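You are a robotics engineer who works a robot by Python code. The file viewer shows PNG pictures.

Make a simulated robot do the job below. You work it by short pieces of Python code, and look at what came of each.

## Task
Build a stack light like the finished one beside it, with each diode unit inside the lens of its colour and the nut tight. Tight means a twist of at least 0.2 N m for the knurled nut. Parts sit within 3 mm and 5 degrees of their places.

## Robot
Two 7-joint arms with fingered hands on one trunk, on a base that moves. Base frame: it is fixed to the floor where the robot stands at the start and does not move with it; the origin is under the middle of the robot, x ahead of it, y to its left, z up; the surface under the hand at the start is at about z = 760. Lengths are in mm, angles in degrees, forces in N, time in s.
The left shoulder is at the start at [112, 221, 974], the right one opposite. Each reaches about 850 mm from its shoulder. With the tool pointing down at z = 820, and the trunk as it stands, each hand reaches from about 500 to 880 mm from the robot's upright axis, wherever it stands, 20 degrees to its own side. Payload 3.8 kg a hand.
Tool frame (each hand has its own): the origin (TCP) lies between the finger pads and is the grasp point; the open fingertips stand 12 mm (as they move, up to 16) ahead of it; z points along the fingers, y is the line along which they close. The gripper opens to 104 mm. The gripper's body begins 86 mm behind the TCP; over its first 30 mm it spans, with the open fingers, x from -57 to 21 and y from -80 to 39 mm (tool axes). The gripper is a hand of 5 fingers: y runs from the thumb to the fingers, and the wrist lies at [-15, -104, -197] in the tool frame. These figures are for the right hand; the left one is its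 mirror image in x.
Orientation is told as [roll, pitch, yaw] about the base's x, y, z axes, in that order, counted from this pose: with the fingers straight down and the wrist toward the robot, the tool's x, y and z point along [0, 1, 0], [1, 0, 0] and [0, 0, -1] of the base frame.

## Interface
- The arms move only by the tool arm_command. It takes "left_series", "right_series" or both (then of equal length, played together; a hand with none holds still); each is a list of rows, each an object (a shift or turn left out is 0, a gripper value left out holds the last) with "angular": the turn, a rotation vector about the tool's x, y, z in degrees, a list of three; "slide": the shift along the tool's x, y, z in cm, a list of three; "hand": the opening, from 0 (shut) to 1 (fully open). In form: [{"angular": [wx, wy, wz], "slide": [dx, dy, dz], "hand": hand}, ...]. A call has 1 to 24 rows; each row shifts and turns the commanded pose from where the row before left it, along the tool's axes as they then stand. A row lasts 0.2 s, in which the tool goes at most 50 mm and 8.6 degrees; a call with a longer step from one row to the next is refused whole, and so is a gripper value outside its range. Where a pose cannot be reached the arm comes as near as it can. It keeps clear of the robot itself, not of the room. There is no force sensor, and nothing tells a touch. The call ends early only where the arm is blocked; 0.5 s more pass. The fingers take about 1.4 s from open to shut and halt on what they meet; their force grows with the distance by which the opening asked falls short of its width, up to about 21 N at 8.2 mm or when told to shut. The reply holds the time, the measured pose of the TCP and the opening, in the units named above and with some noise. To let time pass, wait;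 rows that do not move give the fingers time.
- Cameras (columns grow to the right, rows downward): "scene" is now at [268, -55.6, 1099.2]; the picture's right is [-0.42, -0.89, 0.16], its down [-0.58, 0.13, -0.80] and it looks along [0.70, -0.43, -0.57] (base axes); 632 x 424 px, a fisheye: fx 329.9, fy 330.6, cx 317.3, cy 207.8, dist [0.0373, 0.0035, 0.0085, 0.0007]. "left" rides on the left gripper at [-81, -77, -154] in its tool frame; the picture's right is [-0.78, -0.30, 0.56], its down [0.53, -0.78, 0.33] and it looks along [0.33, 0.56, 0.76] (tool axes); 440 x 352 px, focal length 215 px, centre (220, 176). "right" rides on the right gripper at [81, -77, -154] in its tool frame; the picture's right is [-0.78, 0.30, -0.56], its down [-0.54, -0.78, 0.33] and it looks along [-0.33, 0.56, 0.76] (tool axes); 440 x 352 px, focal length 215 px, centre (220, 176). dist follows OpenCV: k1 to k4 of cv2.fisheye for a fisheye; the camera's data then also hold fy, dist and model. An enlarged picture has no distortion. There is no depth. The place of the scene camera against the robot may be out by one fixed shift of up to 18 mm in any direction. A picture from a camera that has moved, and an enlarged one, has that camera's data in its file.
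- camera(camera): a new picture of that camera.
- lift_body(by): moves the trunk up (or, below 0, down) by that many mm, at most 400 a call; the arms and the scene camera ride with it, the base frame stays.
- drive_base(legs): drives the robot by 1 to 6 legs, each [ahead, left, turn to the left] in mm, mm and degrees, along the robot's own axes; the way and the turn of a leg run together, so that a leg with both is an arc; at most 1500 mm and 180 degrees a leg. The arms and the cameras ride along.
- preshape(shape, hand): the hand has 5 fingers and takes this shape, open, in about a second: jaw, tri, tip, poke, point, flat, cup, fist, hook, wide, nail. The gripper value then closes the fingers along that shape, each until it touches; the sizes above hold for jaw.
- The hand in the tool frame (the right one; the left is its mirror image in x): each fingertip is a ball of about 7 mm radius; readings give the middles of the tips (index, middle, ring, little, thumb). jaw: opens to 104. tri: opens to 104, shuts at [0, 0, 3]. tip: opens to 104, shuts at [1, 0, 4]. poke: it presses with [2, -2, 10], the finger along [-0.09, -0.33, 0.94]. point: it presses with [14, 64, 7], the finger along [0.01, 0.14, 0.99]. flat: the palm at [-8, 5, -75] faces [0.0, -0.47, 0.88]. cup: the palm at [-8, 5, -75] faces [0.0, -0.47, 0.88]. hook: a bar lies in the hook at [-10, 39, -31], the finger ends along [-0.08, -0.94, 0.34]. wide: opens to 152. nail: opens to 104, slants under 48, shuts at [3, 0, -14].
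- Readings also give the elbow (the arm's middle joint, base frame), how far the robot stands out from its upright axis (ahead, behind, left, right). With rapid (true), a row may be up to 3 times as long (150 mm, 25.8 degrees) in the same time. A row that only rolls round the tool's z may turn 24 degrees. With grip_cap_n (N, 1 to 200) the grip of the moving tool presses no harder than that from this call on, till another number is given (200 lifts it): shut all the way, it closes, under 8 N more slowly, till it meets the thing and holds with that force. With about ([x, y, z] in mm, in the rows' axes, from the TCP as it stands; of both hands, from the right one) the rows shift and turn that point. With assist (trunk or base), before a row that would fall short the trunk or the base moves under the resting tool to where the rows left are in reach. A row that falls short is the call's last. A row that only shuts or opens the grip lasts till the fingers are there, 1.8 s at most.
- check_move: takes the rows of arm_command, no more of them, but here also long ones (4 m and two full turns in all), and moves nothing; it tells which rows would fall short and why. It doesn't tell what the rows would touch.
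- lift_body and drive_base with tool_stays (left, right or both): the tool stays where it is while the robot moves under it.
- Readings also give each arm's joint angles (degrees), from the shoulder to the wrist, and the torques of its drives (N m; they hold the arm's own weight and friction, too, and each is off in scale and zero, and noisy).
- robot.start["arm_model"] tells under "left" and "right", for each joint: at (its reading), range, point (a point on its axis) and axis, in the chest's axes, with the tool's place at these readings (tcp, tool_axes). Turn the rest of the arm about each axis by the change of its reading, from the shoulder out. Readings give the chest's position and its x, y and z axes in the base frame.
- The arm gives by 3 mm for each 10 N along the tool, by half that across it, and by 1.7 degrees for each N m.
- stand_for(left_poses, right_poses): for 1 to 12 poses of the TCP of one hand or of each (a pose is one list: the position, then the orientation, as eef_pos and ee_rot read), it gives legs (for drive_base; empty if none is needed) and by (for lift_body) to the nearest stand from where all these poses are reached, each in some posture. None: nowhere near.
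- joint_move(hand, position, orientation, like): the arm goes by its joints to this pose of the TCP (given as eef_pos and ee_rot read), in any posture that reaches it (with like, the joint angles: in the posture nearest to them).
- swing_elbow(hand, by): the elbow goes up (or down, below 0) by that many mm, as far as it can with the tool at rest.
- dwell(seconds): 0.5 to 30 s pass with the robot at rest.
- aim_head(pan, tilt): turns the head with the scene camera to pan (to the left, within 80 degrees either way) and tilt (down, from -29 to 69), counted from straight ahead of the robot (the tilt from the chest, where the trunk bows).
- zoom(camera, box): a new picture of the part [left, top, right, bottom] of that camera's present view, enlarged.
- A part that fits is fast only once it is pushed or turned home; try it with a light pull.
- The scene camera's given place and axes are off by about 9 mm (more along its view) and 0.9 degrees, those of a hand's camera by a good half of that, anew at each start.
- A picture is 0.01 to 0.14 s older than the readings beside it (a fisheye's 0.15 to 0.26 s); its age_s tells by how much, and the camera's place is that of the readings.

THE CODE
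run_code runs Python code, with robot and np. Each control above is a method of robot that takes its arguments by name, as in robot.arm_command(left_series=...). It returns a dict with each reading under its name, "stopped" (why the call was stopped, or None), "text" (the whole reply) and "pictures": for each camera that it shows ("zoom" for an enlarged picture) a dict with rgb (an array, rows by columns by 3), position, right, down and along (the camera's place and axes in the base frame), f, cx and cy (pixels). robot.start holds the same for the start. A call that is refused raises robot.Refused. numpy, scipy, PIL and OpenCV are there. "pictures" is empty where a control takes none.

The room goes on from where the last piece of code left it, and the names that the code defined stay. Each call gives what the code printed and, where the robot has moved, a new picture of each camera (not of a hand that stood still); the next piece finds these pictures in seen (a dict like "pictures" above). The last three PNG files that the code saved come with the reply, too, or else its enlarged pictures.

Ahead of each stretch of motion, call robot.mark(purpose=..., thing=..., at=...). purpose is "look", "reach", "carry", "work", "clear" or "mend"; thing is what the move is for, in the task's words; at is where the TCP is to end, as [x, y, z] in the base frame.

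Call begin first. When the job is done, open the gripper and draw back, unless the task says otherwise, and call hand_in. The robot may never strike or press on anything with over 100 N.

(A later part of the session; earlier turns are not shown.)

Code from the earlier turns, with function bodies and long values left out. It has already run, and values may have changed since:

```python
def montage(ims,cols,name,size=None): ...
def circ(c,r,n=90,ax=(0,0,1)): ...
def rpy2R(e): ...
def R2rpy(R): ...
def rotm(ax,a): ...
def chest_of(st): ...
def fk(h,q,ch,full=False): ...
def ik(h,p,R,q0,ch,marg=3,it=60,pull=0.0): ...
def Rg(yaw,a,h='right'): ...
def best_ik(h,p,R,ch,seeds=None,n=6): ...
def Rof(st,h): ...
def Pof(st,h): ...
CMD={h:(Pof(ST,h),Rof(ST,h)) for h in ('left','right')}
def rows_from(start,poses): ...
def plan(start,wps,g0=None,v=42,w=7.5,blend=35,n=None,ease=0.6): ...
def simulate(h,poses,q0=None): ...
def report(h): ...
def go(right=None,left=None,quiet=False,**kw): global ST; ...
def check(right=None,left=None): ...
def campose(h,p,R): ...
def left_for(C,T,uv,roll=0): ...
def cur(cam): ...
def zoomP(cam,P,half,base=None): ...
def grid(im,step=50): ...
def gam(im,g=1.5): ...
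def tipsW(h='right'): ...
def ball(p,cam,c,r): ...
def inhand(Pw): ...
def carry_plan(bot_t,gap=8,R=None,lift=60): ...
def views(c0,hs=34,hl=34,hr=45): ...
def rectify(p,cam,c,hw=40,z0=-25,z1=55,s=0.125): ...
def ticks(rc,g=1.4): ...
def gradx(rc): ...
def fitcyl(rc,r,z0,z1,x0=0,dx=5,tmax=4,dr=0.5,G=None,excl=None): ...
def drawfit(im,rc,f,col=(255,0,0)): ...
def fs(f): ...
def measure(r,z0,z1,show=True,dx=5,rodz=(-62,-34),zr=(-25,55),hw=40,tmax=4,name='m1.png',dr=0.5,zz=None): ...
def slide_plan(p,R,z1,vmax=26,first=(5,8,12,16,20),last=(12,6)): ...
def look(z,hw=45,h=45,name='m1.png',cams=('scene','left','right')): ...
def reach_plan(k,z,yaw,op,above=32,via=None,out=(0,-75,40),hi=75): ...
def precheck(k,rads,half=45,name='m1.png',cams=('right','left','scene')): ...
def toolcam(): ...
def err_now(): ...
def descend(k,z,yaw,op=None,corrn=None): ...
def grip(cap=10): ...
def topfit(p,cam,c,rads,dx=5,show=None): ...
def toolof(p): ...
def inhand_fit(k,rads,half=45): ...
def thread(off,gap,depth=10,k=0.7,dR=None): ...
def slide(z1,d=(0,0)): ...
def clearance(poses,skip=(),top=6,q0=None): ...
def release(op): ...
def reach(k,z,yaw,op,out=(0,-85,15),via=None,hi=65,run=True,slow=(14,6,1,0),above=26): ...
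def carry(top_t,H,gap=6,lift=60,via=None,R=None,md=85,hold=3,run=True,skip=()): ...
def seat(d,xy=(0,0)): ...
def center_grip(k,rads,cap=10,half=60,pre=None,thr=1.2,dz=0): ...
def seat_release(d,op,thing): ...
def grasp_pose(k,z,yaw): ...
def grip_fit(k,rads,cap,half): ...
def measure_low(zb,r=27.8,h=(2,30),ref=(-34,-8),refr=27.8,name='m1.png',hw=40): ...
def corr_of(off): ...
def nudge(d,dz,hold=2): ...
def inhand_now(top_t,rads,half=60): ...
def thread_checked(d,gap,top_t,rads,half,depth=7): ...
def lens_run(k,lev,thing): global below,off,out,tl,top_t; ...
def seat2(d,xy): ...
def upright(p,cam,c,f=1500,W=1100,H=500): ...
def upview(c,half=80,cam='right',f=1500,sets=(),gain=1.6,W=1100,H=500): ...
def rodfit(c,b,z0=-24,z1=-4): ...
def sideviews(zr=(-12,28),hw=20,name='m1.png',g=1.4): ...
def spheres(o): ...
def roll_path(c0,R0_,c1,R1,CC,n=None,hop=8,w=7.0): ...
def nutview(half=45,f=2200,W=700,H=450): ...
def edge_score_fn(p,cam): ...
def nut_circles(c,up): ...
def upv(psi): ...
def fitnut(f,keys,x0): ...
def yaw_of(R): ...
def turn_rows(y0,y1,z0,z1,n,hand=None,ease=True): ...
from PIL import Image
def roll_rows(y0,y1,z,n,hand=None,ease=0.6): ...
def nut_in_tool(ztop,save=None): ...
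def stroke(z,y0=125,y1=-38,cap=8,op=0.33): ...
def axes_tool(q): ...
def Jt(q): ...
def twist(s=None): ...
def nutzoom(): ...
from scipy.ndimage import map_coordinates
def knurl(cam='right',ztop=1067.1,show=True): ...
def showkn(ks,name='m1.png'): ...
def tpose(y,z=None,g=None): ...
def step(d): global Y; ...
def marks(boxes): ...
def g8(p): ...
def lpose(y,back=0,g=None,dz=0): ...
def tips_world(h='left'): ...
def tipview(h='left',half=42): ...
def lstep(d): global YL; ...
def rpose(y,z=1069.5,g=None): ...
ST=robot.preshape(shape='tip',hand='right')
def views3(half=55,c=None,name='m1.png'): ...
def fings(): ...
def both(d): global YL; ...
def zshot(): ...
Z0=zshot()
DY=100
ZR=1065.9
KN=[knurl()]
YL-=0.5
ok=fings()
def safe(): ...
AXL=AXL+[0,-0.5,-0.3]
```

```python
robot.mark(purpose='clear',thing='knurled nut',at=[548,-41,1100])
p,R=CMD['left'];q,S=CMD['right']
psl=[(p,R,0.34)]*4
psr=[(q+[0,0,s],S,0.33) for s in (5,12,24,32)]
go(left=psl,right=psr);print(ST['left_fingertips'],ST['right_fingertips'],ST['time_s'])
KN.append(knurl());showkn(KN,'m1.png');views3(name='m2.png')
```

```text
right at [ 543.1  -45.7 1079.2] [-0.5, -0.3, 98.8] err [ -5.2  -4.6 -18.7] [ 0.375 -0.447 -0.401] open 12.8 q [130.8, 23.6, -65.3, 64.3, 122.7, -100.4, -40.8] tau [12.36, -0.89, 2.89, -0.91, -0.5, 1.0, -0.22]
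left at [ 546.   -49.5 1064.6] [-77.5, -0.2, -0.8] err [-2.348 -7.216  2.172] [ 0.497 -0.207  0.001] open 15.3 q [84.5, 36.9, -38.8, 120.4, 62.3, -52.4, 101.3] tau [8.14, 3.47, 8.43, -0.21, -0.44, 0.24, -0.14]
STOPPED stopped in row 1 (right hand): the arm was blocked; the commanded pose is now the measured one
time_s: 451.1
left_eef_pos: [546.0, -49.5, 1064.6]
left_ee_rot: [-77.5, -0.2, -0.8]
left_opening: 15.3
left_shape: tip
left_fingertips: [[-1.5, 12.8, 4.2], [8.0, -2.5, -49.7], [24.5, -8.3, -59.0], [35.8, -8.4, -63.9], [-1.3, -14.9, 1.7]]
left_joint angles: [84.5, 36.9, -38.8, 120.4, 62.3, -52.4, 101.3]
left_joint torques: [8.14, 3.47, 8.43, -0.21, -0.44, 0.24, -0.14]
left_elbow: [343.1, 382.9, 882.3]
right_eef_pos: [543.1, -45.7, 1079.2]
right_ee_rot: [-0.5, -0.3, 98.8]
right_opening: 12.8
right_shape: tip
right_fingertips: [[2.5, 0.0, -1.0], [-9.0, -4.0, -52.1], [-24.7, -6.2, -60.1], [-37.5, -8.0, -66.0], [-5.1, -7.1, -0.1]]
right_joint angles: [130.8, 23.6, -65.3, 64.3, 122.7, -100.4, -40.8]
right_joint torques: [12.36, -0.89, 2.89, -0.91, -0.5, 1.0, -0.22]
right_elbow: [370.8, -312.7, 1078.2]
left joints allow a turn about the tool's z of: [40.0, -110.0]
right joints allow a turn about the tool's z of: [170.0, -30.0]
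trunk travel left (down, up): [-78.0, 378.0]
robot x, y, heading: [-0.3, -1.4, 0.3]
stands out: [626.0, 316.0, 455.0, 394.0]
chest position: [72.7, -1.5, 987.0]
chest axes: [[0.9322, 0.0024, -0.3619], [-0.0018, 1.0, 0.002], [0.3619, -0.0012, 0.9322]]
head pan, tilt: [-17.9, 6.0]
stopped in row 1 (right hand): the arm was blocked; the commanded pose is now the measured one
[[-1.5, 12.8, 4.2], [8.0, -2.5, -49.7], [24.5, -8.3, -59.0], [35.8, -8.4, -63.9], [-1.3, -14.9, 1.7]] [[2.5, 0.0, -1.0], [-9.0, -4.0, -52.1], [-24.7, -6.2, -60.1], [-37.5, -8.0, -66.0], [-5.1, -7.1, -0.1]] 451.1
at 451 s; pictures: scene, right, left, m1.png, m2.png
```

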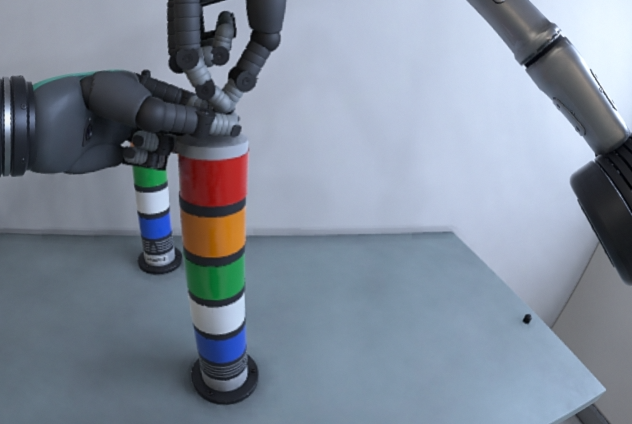

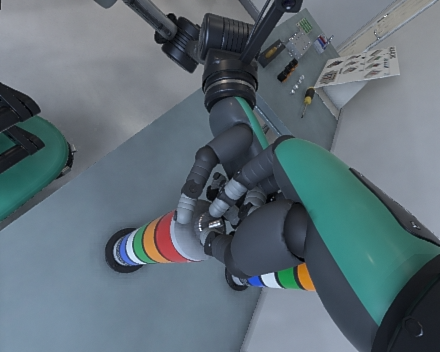

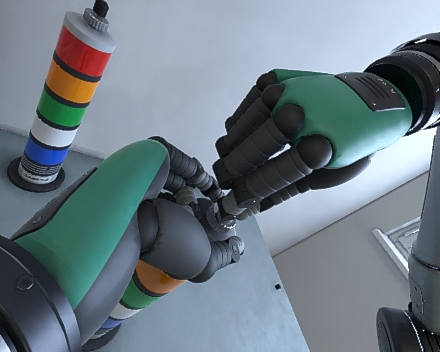

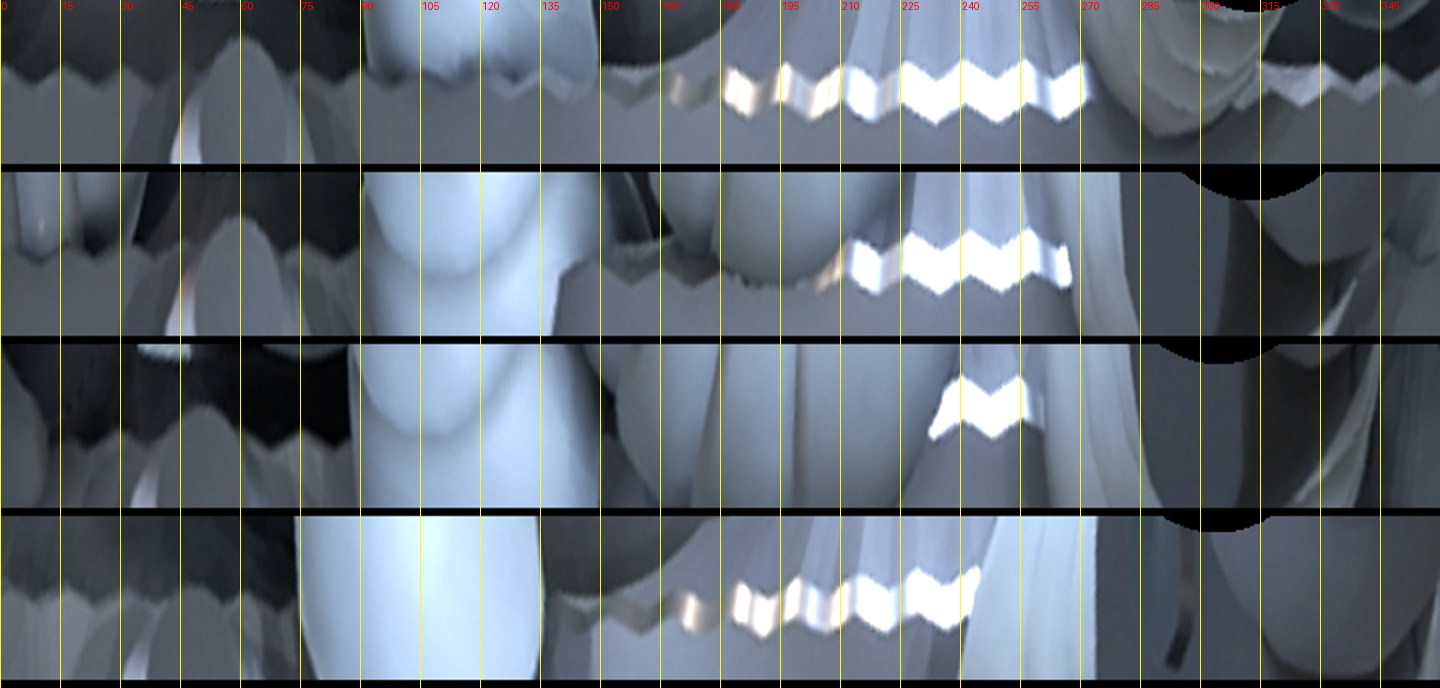

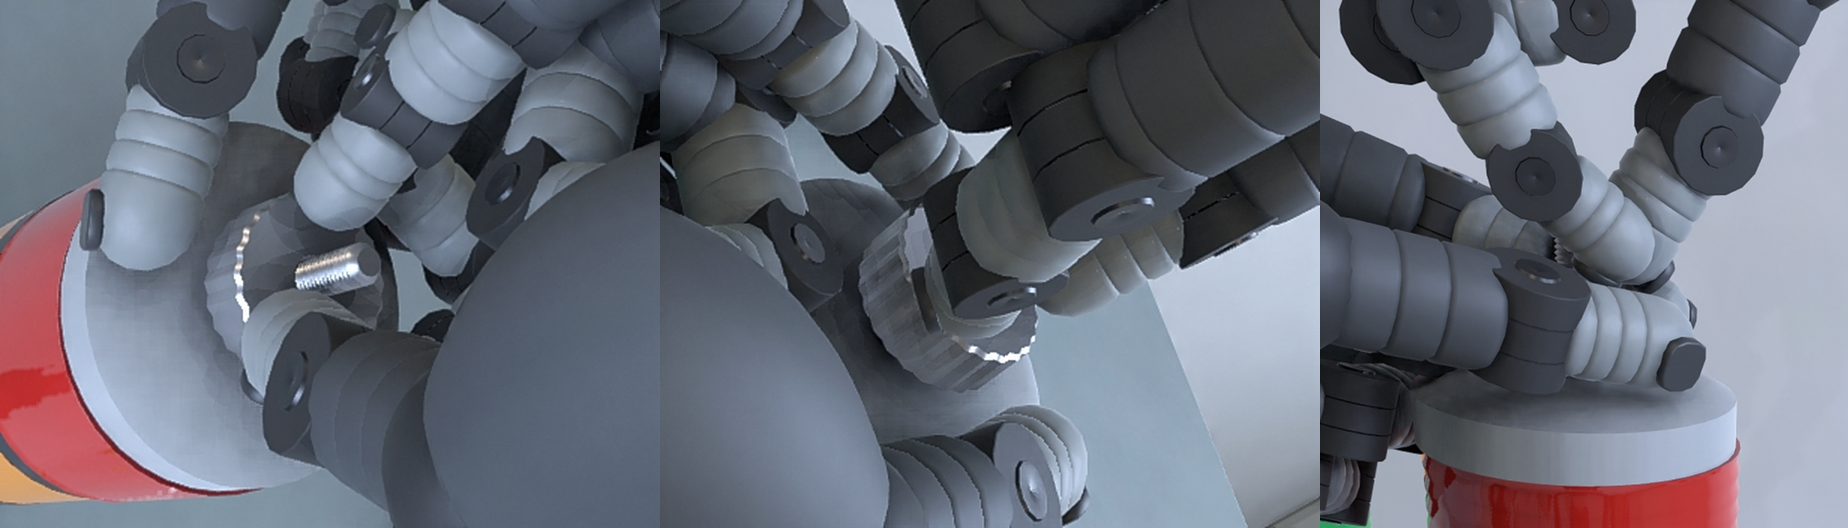

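```python
robot.mark(purpose='mend',thing='knurled nut',at=[544,-44,1112])
CMD['left']=(Pof(ST,'left'),Rof(ST,'left'));CMD['right']=(Pof(ST,'right'),Rof(ST,'right'))
go(left=[CMD['left']+(0.36,)],right=[CMD['right']+(0.36,)]);print(ST['left_fingertips'],ST['right_fingertips'],ST['time_s'])
if not ST['stopped']:
    CMD['left']=(Pof(ST,'left'),Rof(ST,'left'));CMD['right']=(Pof(ST,'right'),Rof(ST,'right'))
    p,R=CMD['left'];q,S=CMD['right']
    go(left=[(p+[0,s,s*0.12],R,0.36) for s in (2,14,32,45)],right=[(q+[0,0,s],S,0.36) for s in (8,20,30,35)]);print(ST['time_s'])
KN=[knurl()];showkn(KN,'m1.png');views3(name='m2.png')
Z1=zshot();im=ticks(Z1,1.3);(im if isinstance(im,Image.Image) else Image.fromarray(np.asarray(im))).save('m3.png')
```

```text
right at [ 546.9  -42.7 1076.8] [-0.6, -0.4, 98.9] err [ 3.8  3.  -2.4] [ 0.114 -0.083  0.099] open 36.0 q [130.7, 23.4, -65.3, 64.0, 122.6, -100.1, -41.1] tau [13.93, -0.64, 4.09, 0.06, 0.24, 0.14, -0.02]
left at [ 548.3  -45.9 1064. ] [-78.1, -0.1, -0.8] err [ 2.3  3.6 -0.6] [-0.599  0.108 -0.002] open 36.8 q [84.0, 37.4, -38.5, 120.5, 62.8, -52.0, 100.9] tau [9.03, 0.61, 7.73, 0.85, -0.13, 0.91, -0.07]
[[-0.9, 25.7, 3.8], [8.9, -3.3, -47.0], [24.2, -6.9, -55.3], [36.0, -7.7, -62.1], [0.8, -25.9, 2.6]] [[0.6, 26.2, 3.5], [-8.4, -3.6, -48.2], [-24.9, -7.1, -54.9], [-36.9, -7.7, -62.8], [0.4, -27.2, 2.8]] 452.2
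right at [ 547.   -41.2 1111.5] [-0.5, 0.0, 98.8] err [ 0.1  1.5 -0.3] [-0.411  0.037 -0.1  ] open 36.2 q [134.8, 19.1, -64.1, 55.5, 122.4, -104.5, -42.0] tau [15.12, 0.51, 4.67, 0.03, 0.45, 0.58, 0.01]
left at [ 547.5   -0.6 1068.5] [-77.9, 0.1, -0.6] err [-0.8  0.3 -0.9] [0.202 0.198 0.2  ] open 36.3 q [81.2, 43.9, -33.0, 121.6, 71.7, -51.2, 95.2] tau [9.25, 1.47, 7.56, 0.39, -0.37, 1.0, -0.05]
454.0
at 454 s; pictures: scene, right, left, m1.png, m2.png, m3.png
```

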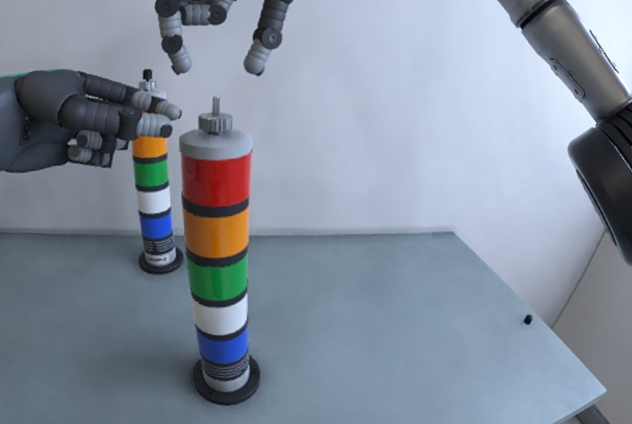

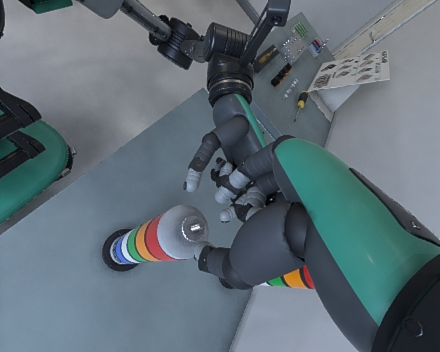

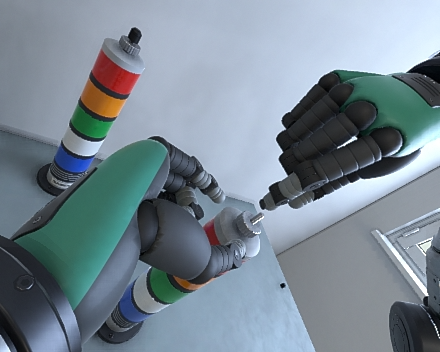

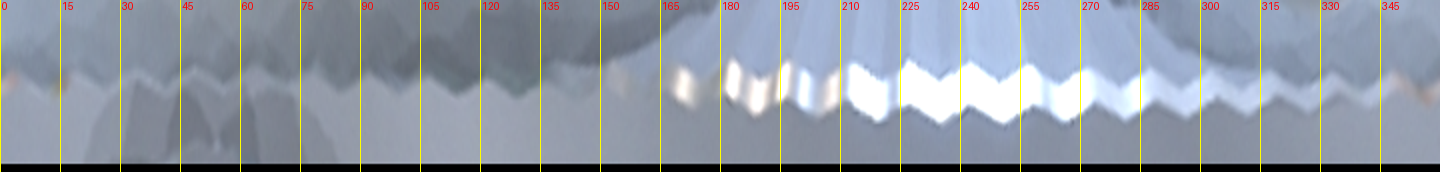

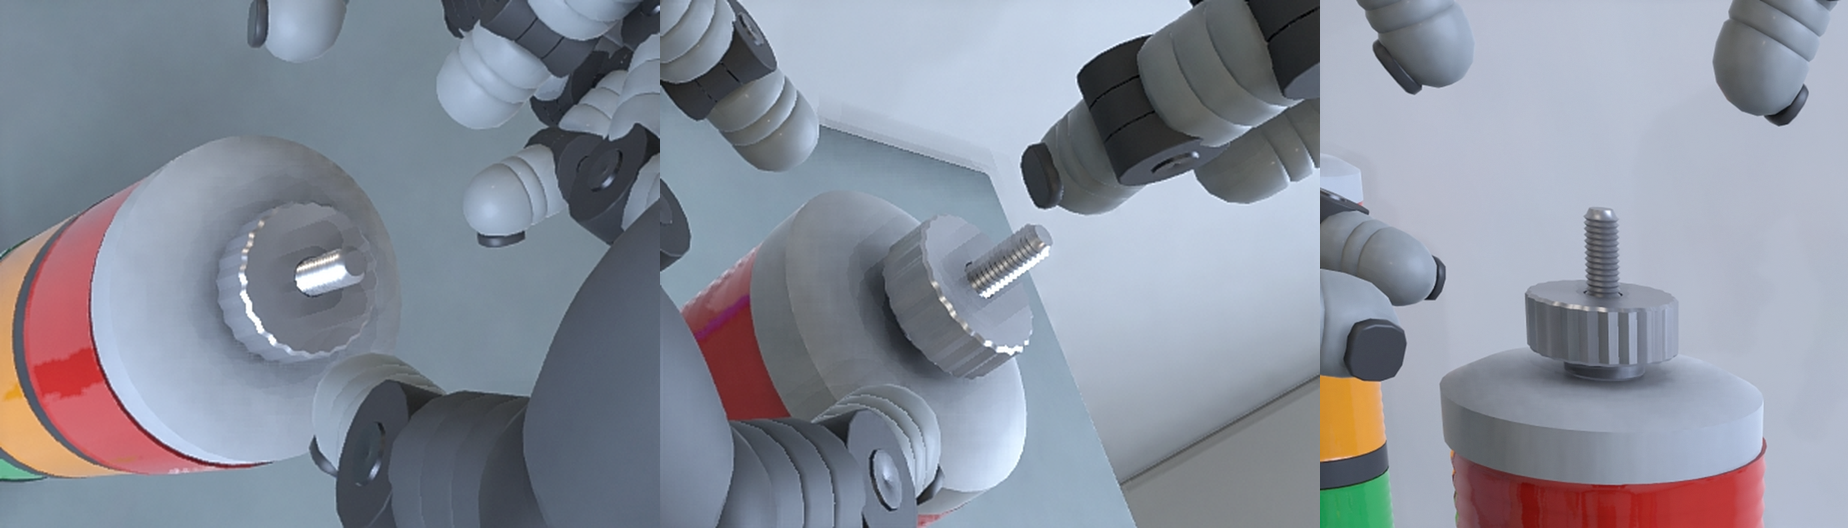

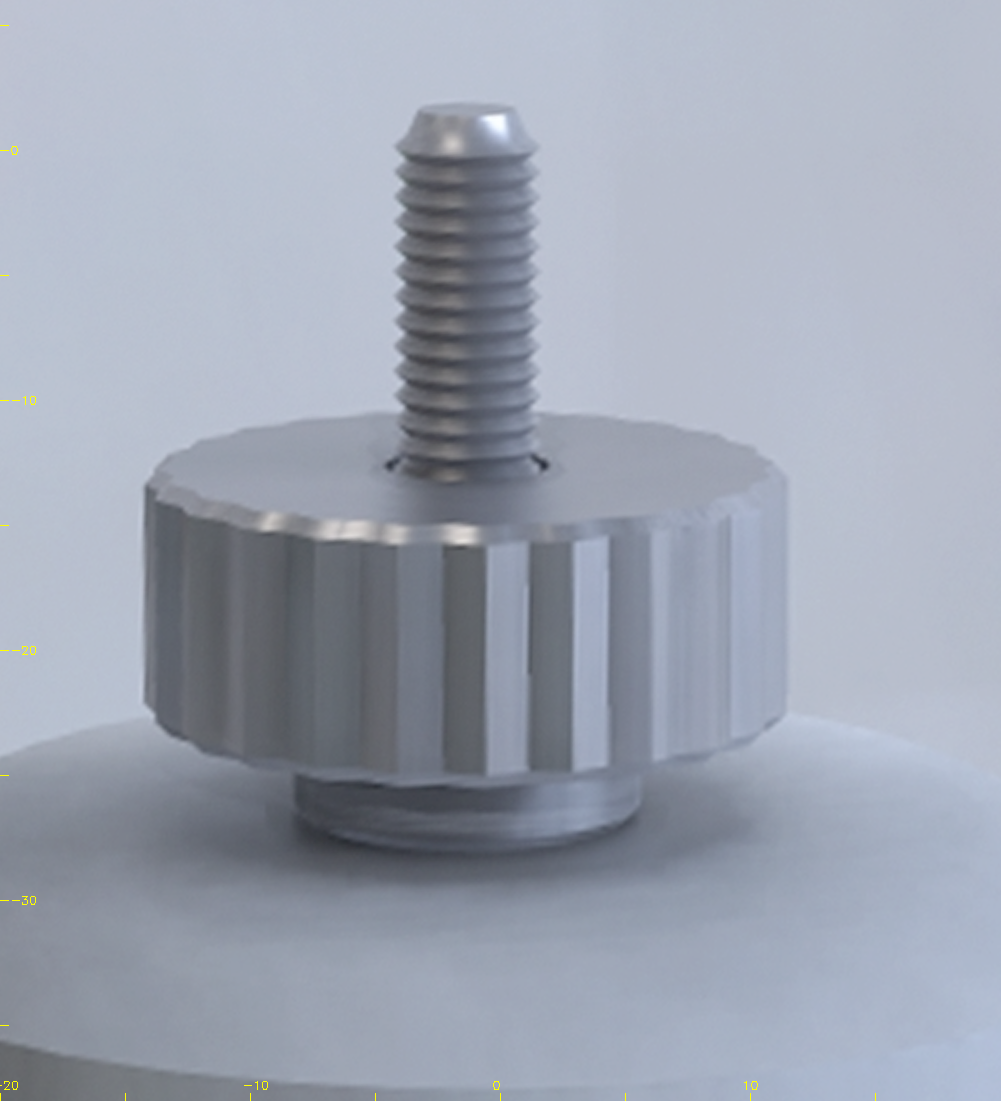

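```python
from scipy.ndimage import gaussian_filter, gaussian_filter1d
def zmeas(Z,verbose=False):
    g=np.log(Z['im'].astype(float).mean(-1)+10);xs,zz,s,D,h=Z['xs'],Z['zz'],Z['s'],Z['D'],Z['h']+1.5
    def samp(G,x,z): return map_coordinates(G,[(zz[0]-z)/s,(x-xs[0])/s],order=1)
    gx=gaussian_filter(g,2,order=(0,1));gz=gaussian_filter(g,2,order=(1,0))
    # axis from the nut's sides
    zs=np.arange(-21,-16,0.1);xl=np.arange(-17,-11,0.02);xr=np.arange(9,15,0.02)
    pl=np.array([samp(gx,np.full_like(zs,x),zs).mean() for x in xl]);pr=np.array([samp(gx,np.full_like(zs,x),zs).mean() for x in xr])
    xL=xl[pl.argmin()];x0=xL+12.85
    # thread crests on both flanks
    zs=np.arange(-9.5,-1.5,0.02);ph=[]
    for sx in (-2.6,2.6):
        v=np.mean([samp(g,np.full_like(zs,x0+sx+dx),zs) for dx in (-0.1,0,0.1)],0);v=v-gaussian_filter1d(v,40)
        ph.append((v*np.exp(-2j*np.pi*zs/0.995)).sum())
    crest=[(-np.angle(-c)/(2*np.pi)*0.995) for c in ph]
    def arc(r,a0,a1,z):
        a=np.radians(np.r_[np.arange(a0,a1,0.5),-np.arange(a0,a1,0.5)]);x=r*np.sin(a);d=r*np.cos(a)
        return x0+x*D/(D+d),h+(z-h)*D/(D+d)
    out={}
    for nm,r,a0,a1,zr in (('back',12.4,17,47,(-14,-11.5)),('front',12.4,135,180,(-14,-11.5)),('fbot',12.6,135,180,(-24,-21.5))):
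        zc=np.arange(*zr,0.01);v=np.array([samp(gz,*arc(r,a0,a1,z)).mean() for z in zc]);out[nm]=(zc,v)
    # rod top
    zc=np.arange(0.5,3,0.01);xx=np.arange(-1.2,1.2,0.04);out['top']=(zc,np.array([samp(gz,x0+xx,np.full_like(xx,z)).mean() for z in zc]))
    return x0,crest,out
A=zmeas(Z0);B=zmeas(Z1);print(A[:2],B[:2],Z0['h'],Z1['h'])
for k in A[2]:
    z,a=A[2][k];_,b=B[2][k];c=np.correlate(b-b.mean(),a-a.mean(),'full');sh=(c.argmax()-len(a)+1)*0.01
    print(k,'shift',round(sh,3),'peaks',round(z[np.abs(a).argmax()],2),round(z[np.abs(b).argmax()],2))
```

```text
(np.float64(-1.3900000000000592), [np.float64(-0.06694302325878024), np.float64(-0.08668823868835354)]) (np.float64(-1.3900000000000592), [np.float64(0.11473869747392157), np.float64(-0.02518023114983694)]) 30.98980082089338 34.45284548455015
back shift 0.15 peaks -12.88 -12.74
front shift 0.16 peaks -13.37 -13.22
fbot shift 0.18 peaks -22.53 -22.34
top shift 0.17 peaks 1.68 1.88
at 454 s; pictures: none, as the robot has not moved
```

```python
robot.mark(purpose='reach',thing='knurled nut',at=[547,-42,1063])
AL=74;CL=np.array([0,-0.5,3.5]);AXL=np.array([547.3,-44.4,1062.6]);YL=16
psl=plan(CMD['left'],[lpose(YL,18,0.34,2),lpose(YL,0,0.32)],0.36,n=6);psl+=[psl[-1]]
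go(left=psl);print(ST['left_fingertips'])
tipview();KN=[knurl()]
```

```text
left at [ 546.3  -41.1 1061.9] [-73.8, 0.2, 16.3] err [-0.553 -0.072 -1.665] [0.136 0.248 0.3  ] open 34.0 q [89.5, 35.0, -43.3, 128.2, 41.4, -70.2, 122.3] tau [8.46, 1.26, 6.38, 0.08, -0.63, 0.64, -0.12]
[[-1.0, 24.3, 4.2], [8.9, -3.3, -47.0], [24.2, -6.9, -55.3], [36.0, -7.7, -62.1], [0.3, -25.3, 3.0]]
right nut [ 546.62  -43.18 1067.4 ]
left nut [ 547.16  -41.32 1067.4 ]
scene nut [ 547.6  -40.7 1067.4]
tips [[ 570.833  -38.419 1061.604]
 [ 522.798  -50.887 1060.863]] mid [ 546.816  -44.653 1061.233]
at 456 s; pictures: scene, left, m1.png
```

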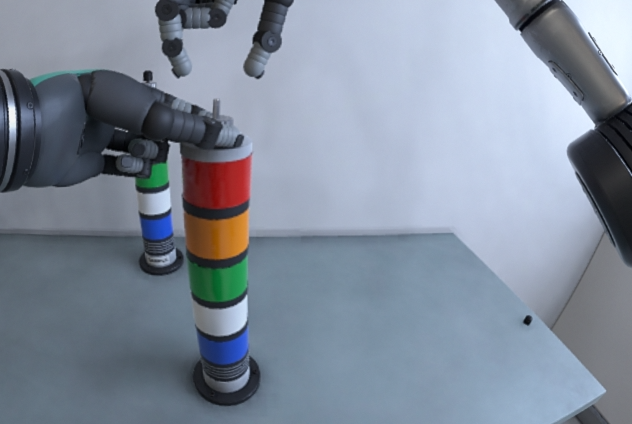

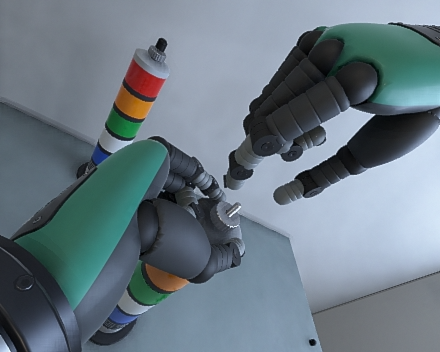

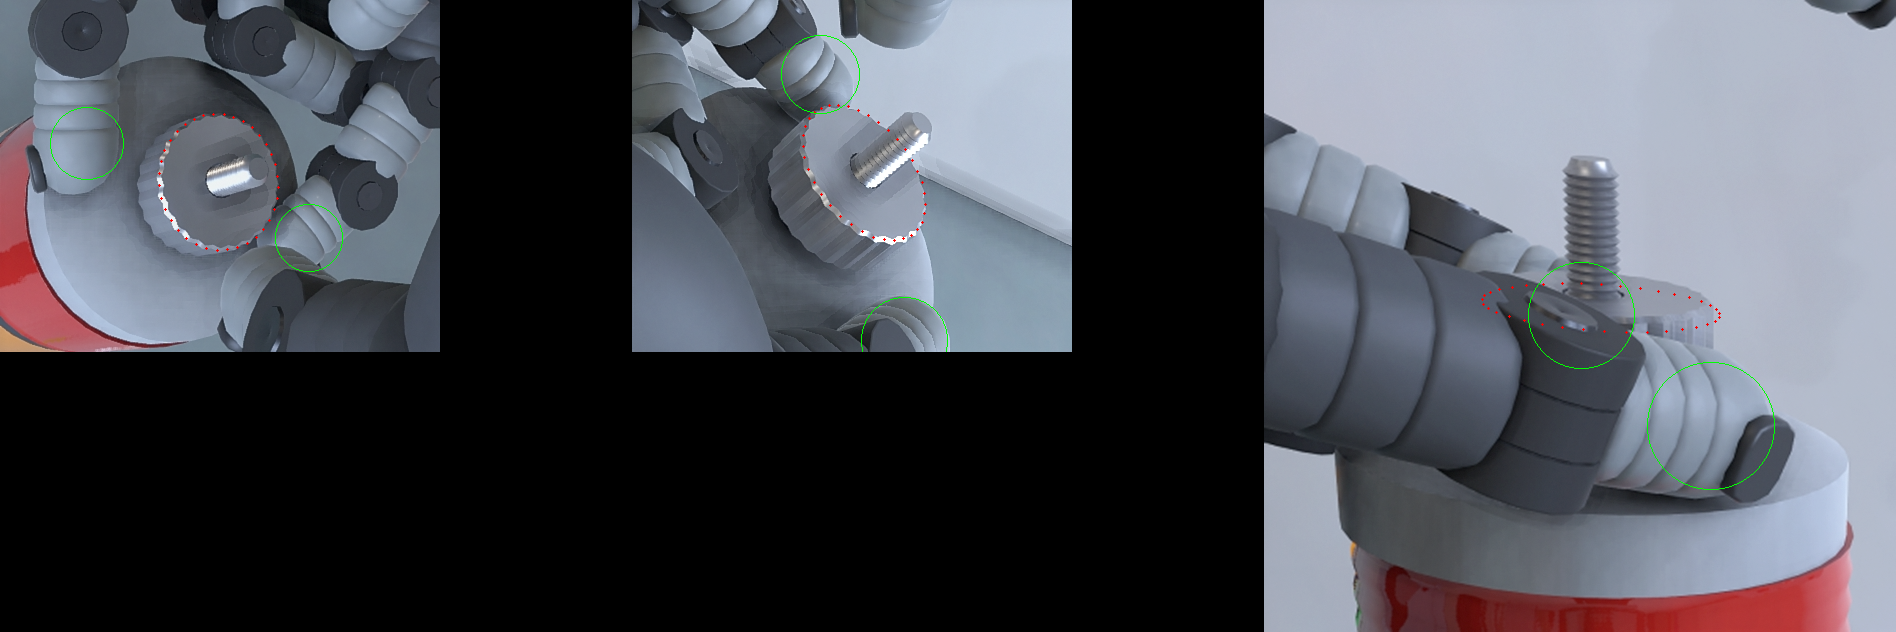

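```python
robot.mark(purpose='work',thing='knurled nut',at=[547,-42,1063])
go(left=[CMD['left']+(0.0,)],grip_cap_n=200);f=ST['left_fingertips'];print(f[0],f[4],ST['time_s'])
KN.append(knurl())
e=Pof(ST,'left')-CMD['left'][0]
if not ST['stopped'] and f[0][1]-f[4][1]>27 and e[1]<2.0:
    ps=[lpose(YL-14,0,0.0),lpose(YL-34,0,0.0),lpose(YL-44,0,0.0),lpose(YL-44,0,0.33)];YL-=44
    go(left=ps,rapid=True);f=ST['left_fingertips'];print(f[0],f[4],ST['time_s'])
    KN.append(knurl())
showkn(KN,'m1.png');views3(name='m2.png')
```

```text
left at [ 546.4  -40.4 1062.4] [-73.9, 0.1, 16.4] err [-0.453  0.628 -1.165] [0.068 0.124 0.4  ] open 19.5 q [89.5, 35.1, -43.2, 128.2, 41.3, -70.1, 122.2] tau [7.93, 0.01, 4.98, 0.72, 0.08, 0.62, -0.27]
[-1.0, 17.8, 5.3] [-1.2, -19.3, 3.1] 456.7
left at [ 548.9  -41.9 1061.7] [-73.7, 0.6, -28.0] err [-0.421 -0.236 -1.865] [ 0.547  0.389 -0.002] open 34.9 q [88.0, 29.2, -35.8, 96.7, 103.1, -62.0, 55.0] tau [11.25, 0.26, 7.04, 1.86, 0.27, 0.87, -0.13]
[-0.4, 24.9, 4.4] [-1.0, -25.2, 2.9] 458.5
at 459 s; pictures: scene, left, m1.png, m2.png
```

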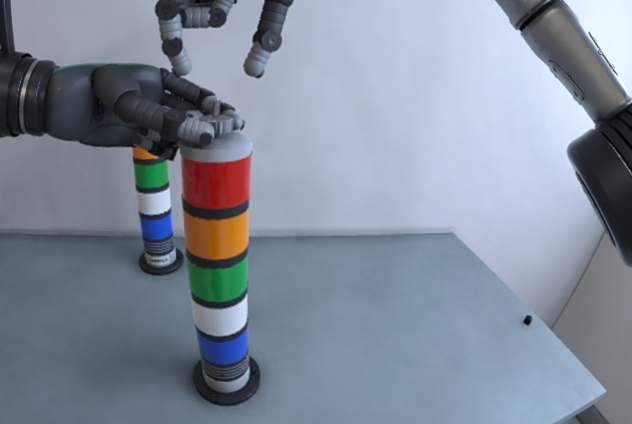

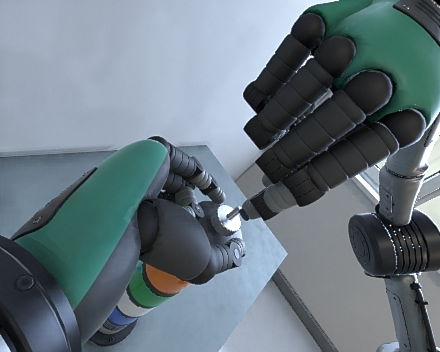

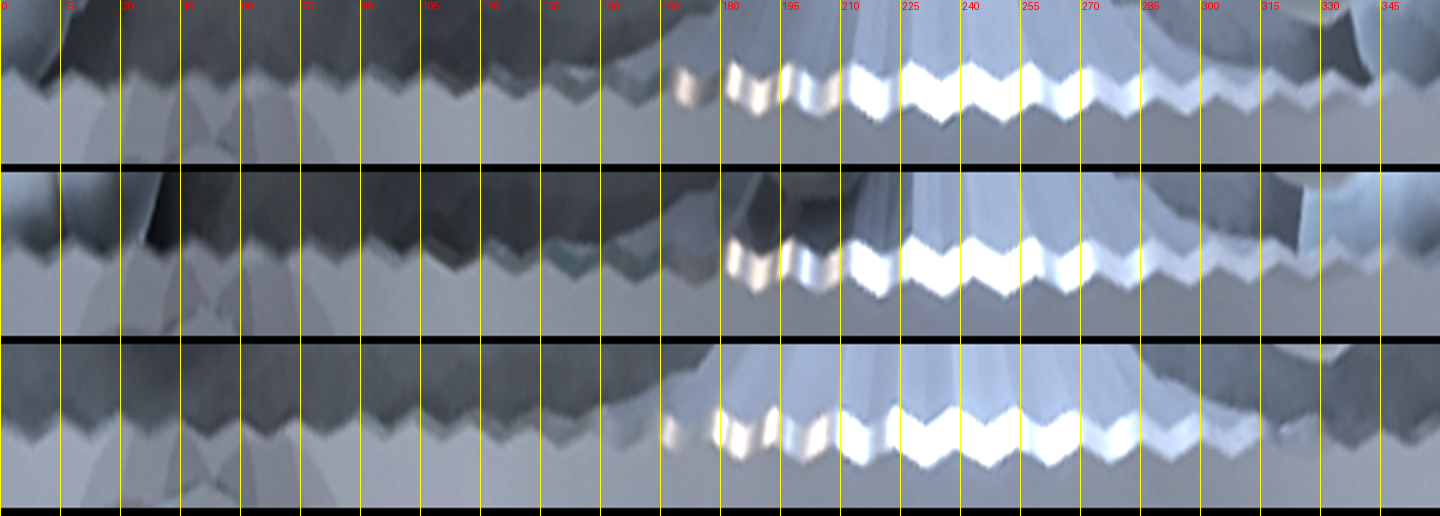

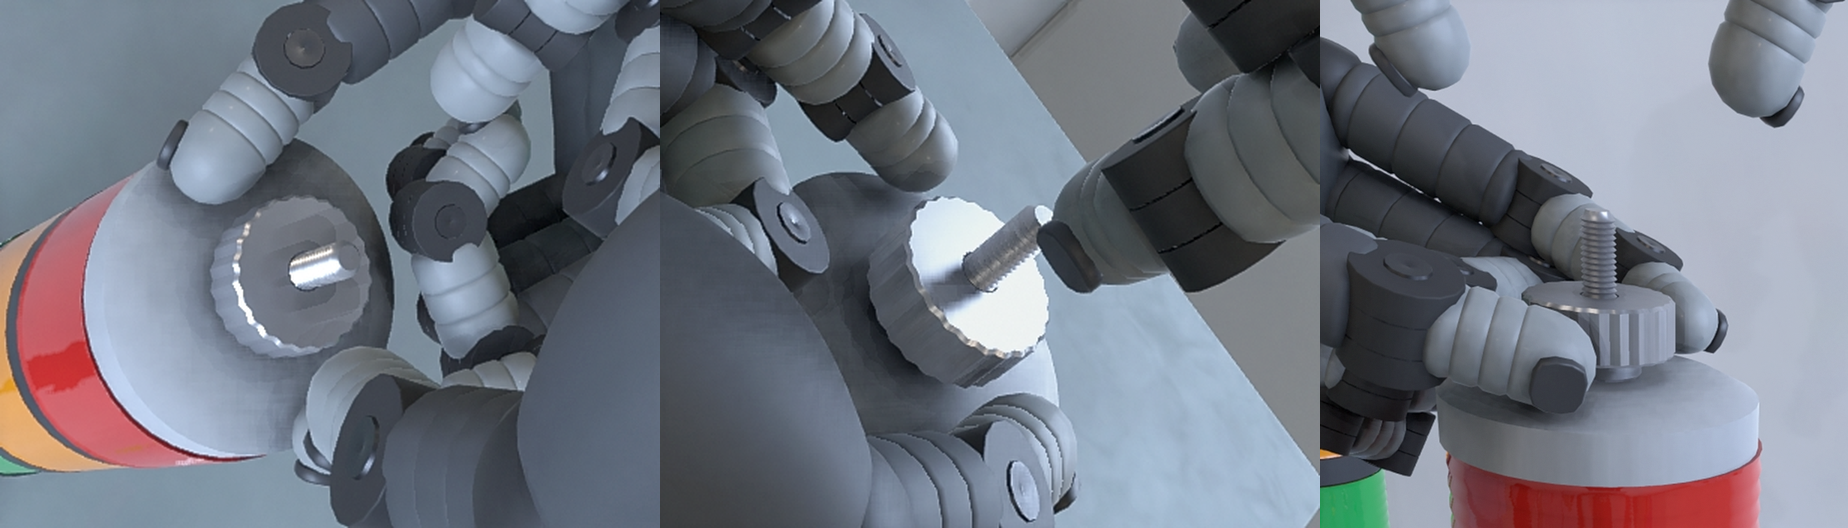

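```python
Z2=zshot()
def zrel(Za,Zb):
    res={}
    def G(Z): return np.log(Z['im'].astype(float).mean(-1)+10)
    def prof(Z,x0,kind):
        g=G(Z);xs,zz,s,D,h=Z['xs'],Z['zz'],Z['s'],Z['D'],Z['h']+1.5;gz=gaussian_filter(g,2,order=(1,0))
        sm=lambda x,z: map_coordinates(gz,[(zz[0]-z)/s,(x-xs[0])/s],order=1)
        if kind=='rod':
            zc=np.arange(-11.5,-0.5,0.01);a=np.radians(np.arange(140,220,4.));r=2.7
        elif kind=='front':
            zc=np.arange(-14.5,-11.8,0.01);a=np.radians(np.arange(120,180,0.5));r=12.4
        else:
            zc=np.arange(-24,-21,0.01);a=np.radians(np.arange(120,180,0.5));r=12.6
        x=r*np.sin(a);d=r*np.cos(a)
        return np.array([sm(x0+x*D/(D+d),h+(z-h)*D/(D+d)).mean() for z in zc])
    def axis(Z):
        g=G(Z);xs,zz=Z['xs'],Z['zz'];m=(zz<-15)&(zz>-20);v=np.abs(gaussian_filter(g,2,order=(0,1))[m].mean(0));k=(xs>9.5)&(xs<14);return xs[k][v[k].argmax()]-12.85
    xa,xb=axis(Za),axis(Zb)
    for k in ('rod','front','fbot'):
        a=prof(Za,xa,k);b=prof(Zb,xb,k);sh=np.arange(-45,46);n=len(a)
        c=[np.corrcoef(a[45:n-45],b[45+i:n-45+i])[0,1] for i in sh];res[k]=(round(sh[np.argmax(c)]*0.01,2),round(max(c),2))
    return round(xa,2),round(xb,2),res
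print(zrel(Z0,Z1));print(zrel(Z1,Z2));print(zrel(Z0,Z2))
montage([np.asarray(gam(Z['im'][50:900,100:900],1.3)) for Z in (Z1,Z2)],2,'m1.png')
```

```text
(np.float64(-3.17), np.float64(-1.37), {'rod': (np.float64(0.15), np.float64(0.98)), 'front': (np.float64(-0.32), np.float64(0.71)), 'fbot': (np.float64(0.45), np.float64(0.29))})
(np.float64(-1.37), np.float64(-1.25), {'rod': (np.float64(0.01), np.float64(1.0)), 'front': (np.float64(0.39), np.float64(0.47)), 'fbot': (np.float64(-0.02), np.float64(0.54))})
(np.float64(-3.17), np.float64(-1.25), {'rod': (np.float64(0.17), np.float64(0.98)), 'front': (np.float64(0.08), np.float64(0.55)), 'fbot': (np.float64(0.19), np.float64(0.88))})
at 459 s; pictures: m1.png
```

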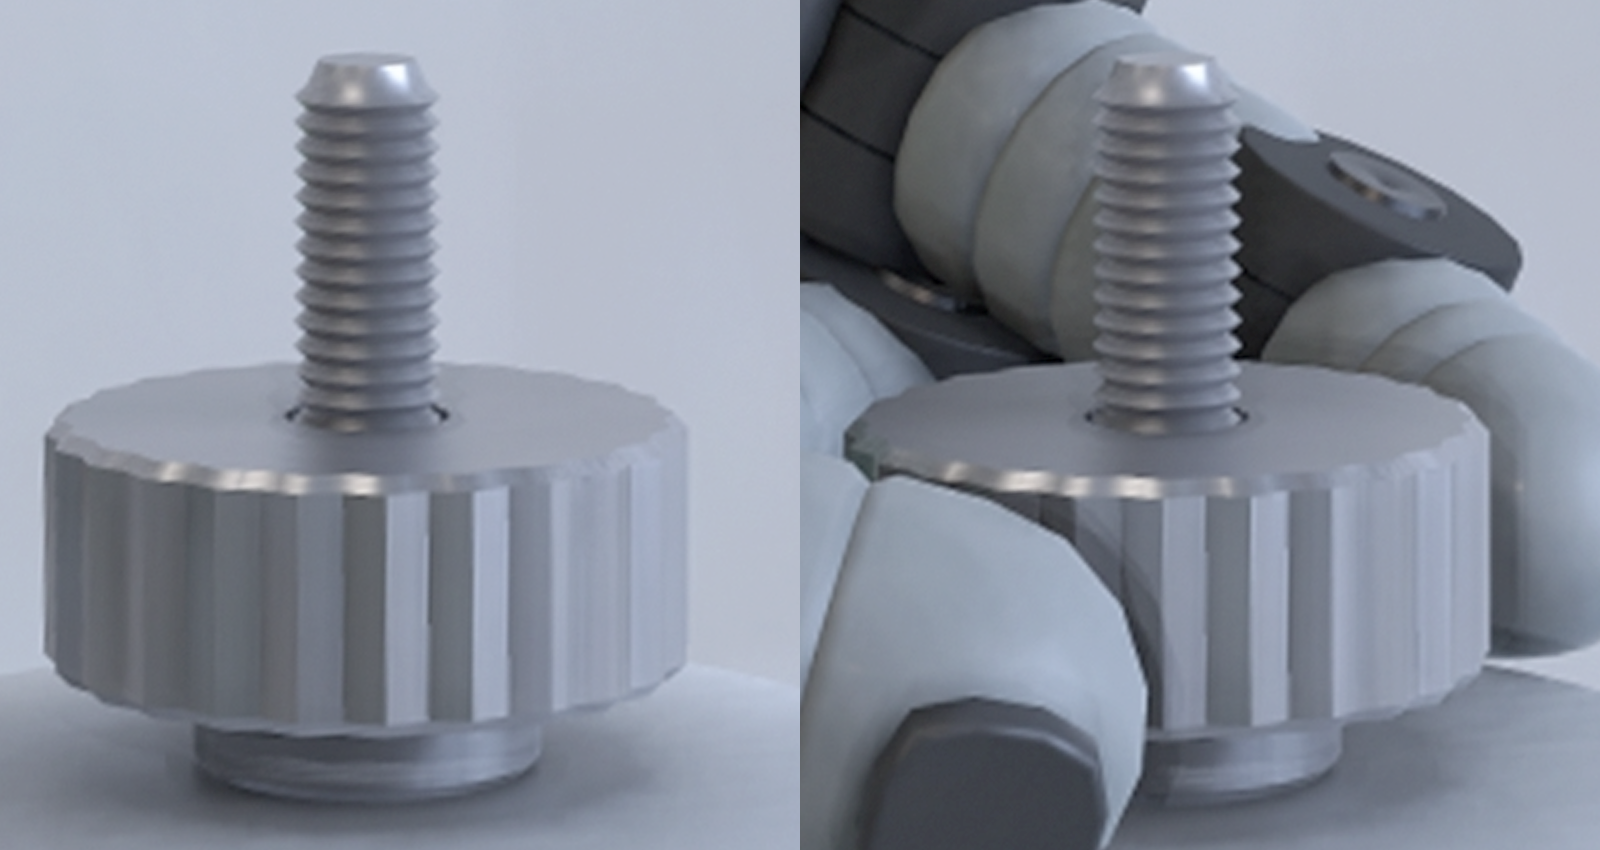

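```python
def zfine(Z):
    g=Z['im'].astype(float).mean(-1);xs,zz,s,D,h=Z['xs'],Z['zz'],Z['s'],Z['D'],Z['h']+1.5
    sm=lambda G,x,z: map_coordinates(G,[(zz[0]-z)/s,(x-xs[0])/s],order=1)
    # axis: middle of the rod's top chamfer / thread by symmetry of the hole's dark spots
    gs=gaussian_filter(g,1.5);sp=[]
    for sx in (-1,1):
        X,Zg=np.meshgrid(np.arange(-1.3+sx*3.1-0.6,-1.3+sx*3.1+0.6,0.02),np.arange(-13.3,-12.0,0.02));v=sm(gs,X,Zg);w=np.clip(np.percentile(v,12)-v,0,None);sp.append(((w*X).sum()/w.sum(),(w*Zg).sum()/w.sum()))
    x0=(sp[0][0]+sp[1][0])/2;zs=(sp[0][1]+sp[1][1])/2
    def cyl(r,a,z):
        x=r*np.sin(a);d=r*np.cos(a);return x0+x*D/(D+d),h+(z-h)*D/(D+d)
    # thread phase on the front of the rod
    zc=np.arange(-10.5,-1.5,0.02);a=np.radians(np.arange(140,220,4.));v=np.array([sm(g,*cyl(2.7,a,z)).mean() for z in zc]);v-=gaussian_filter1d(v,40);v*=np.hanning(len(v))
    th=-np.angle((v*np.exp(-2j*np.pi*zc/0.995)).sum())/(2*np.pi)*0.995
    # ends of the facets: contrast of the 15-degree stripes along the height
    a=np.radians(np.arange(145,190,0.25));zc=np.arange(-24.5,-11.5,0.02);M=np.array([sm(g,*cyl(12.6,a,z)) for z in zc]);M-=M.mean(1,keepdims=True)
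    ref=M[(zc<-15)&(zc>-21)].mean(0);c=M@ref/(ref@ref)
    def cross(lo,hi,up):
        m=(zc>lo)&(zc<hi);z_,c_=zc[m],c[m]
        if not up: z_,c_=z_[::-1],c_[::-1]
        i=np.argmax(c_<0.5);return np.interp(0.5,[c_[i],c_[i-1]],[z_[i],z_[i-1]])
    top=cross(-15,-11.5,True);bot=cross(-24.5,-21,False)
    return dict(x0=round(x0,2),thread=round(th,3),spots=round(zs-th,3),top=round(top-th,3),bot=round(bot-th,3))
for Z in (Z0,Z1,Z2): print(zfine(Z))
```

```text
{'x0': np.float64(-1.42), 'thread': np.float64(0.197), 'spots': np.float64(-12.913), 'top': np.float64(-13.522), 'bot': np.float64(-22.249)}
{'x0': np.float64(-1.34), 'thread': np.float64(0.357), 'spots': np.float64(-12.89), 'top': np.float64(-13.51), 'bot': np.float64(-22.247)}
{'x0': np.float64(-1.33), 'thread': np.float64(0.37), 'spots': np.float64(-12.962), 'top': np.float64(-13.605), 'bot': np.float64(-22.333)}
at 459 s; pictures: none, as the robot has not moved
```

```python
def phase(k):
    g=k['pol'].mean(-1);rr=np.arange(10.5,14.6,0.05);th=np.arange(0,360,0.5)
    m=(th>208)&(th<283);G=gaussian_filter(g,1)
    e=np.array([rr[np.argmax(np.gradient(G[:,j]))] for j in np.where(m)[0]]);e=e-gaussian_filter1d(e,15)
    return -np.degrees(np.angle((e*np.hanning(len(e))*np.exp(-1j*24*np.radians(th[m]))).sum()))/24
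print([round(phase(k),1) for k in KN])
ZS=[zfine(Z2)]
AXL=np.array([547.4,-44.4,1063.3])
def brisk(y0=16,dy=46):
    global YL
    ps=[lpose(YL+(y0-YL)*t,0,0.33) for t in (0.16,0.44,0.72,0.93,1.0)]+[lpose(y0,0,0.0)]
    ps+=[lpose(y0-dy*t,0,0.0) for t in (0.32,0.77,1.0)]+[lpose(y0-dy,0,0.33)];YL=y0-dy
    go(left=ps,rapid=True,grip_cap_n=200);f=ST['left_fingertips'];print(f[0],f[4],ST['time_s'])
    KN.append(knurl());Z=zshot();ZS.append(zfine(Z));print('phase',round(phase(KN[-1]),1),ZS[-1]);return Z
robot.mark(purpose='work',thing='knurled nut',at=[549,-42,1062])
Z3=brisk()
showkn(KN[-3:],'m1.png');montage([np.asarray(gam(Z['im'][50:900,100:900],1.3)) for Z in (Z2,Z3)],2,'m2.png')
```

```text
[np.float64(2.9), np.float64(3.2), np.float64(-1.0)]
left at [ 549.8  -40.7 1063.1] [-73.7, 0.3, -29.9] err [ 0.285  1.036 -1.165] [0.41  0.11  0.099] open 31.7 q [89.7, 29.8, -37.8, 94.6, 107.1, -61.9, 51.7] tau [11.38, -0.44, 7.19, 1.53, 0.41, 0.79, -0.15]
[-0.4, 24.9, 4.4] [0.2, -25.0, 3.9] 461.7
phase -5.5 {'x0': np.float64(-1.48), 'thread': np.float64(0.26), 'spots': np.float64(-12.978), 'top': np.float64(-13.603), 'bot': np.float64(-22.312)}
at 462 s; pictures: scene, left, m1.png, m2.png
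```

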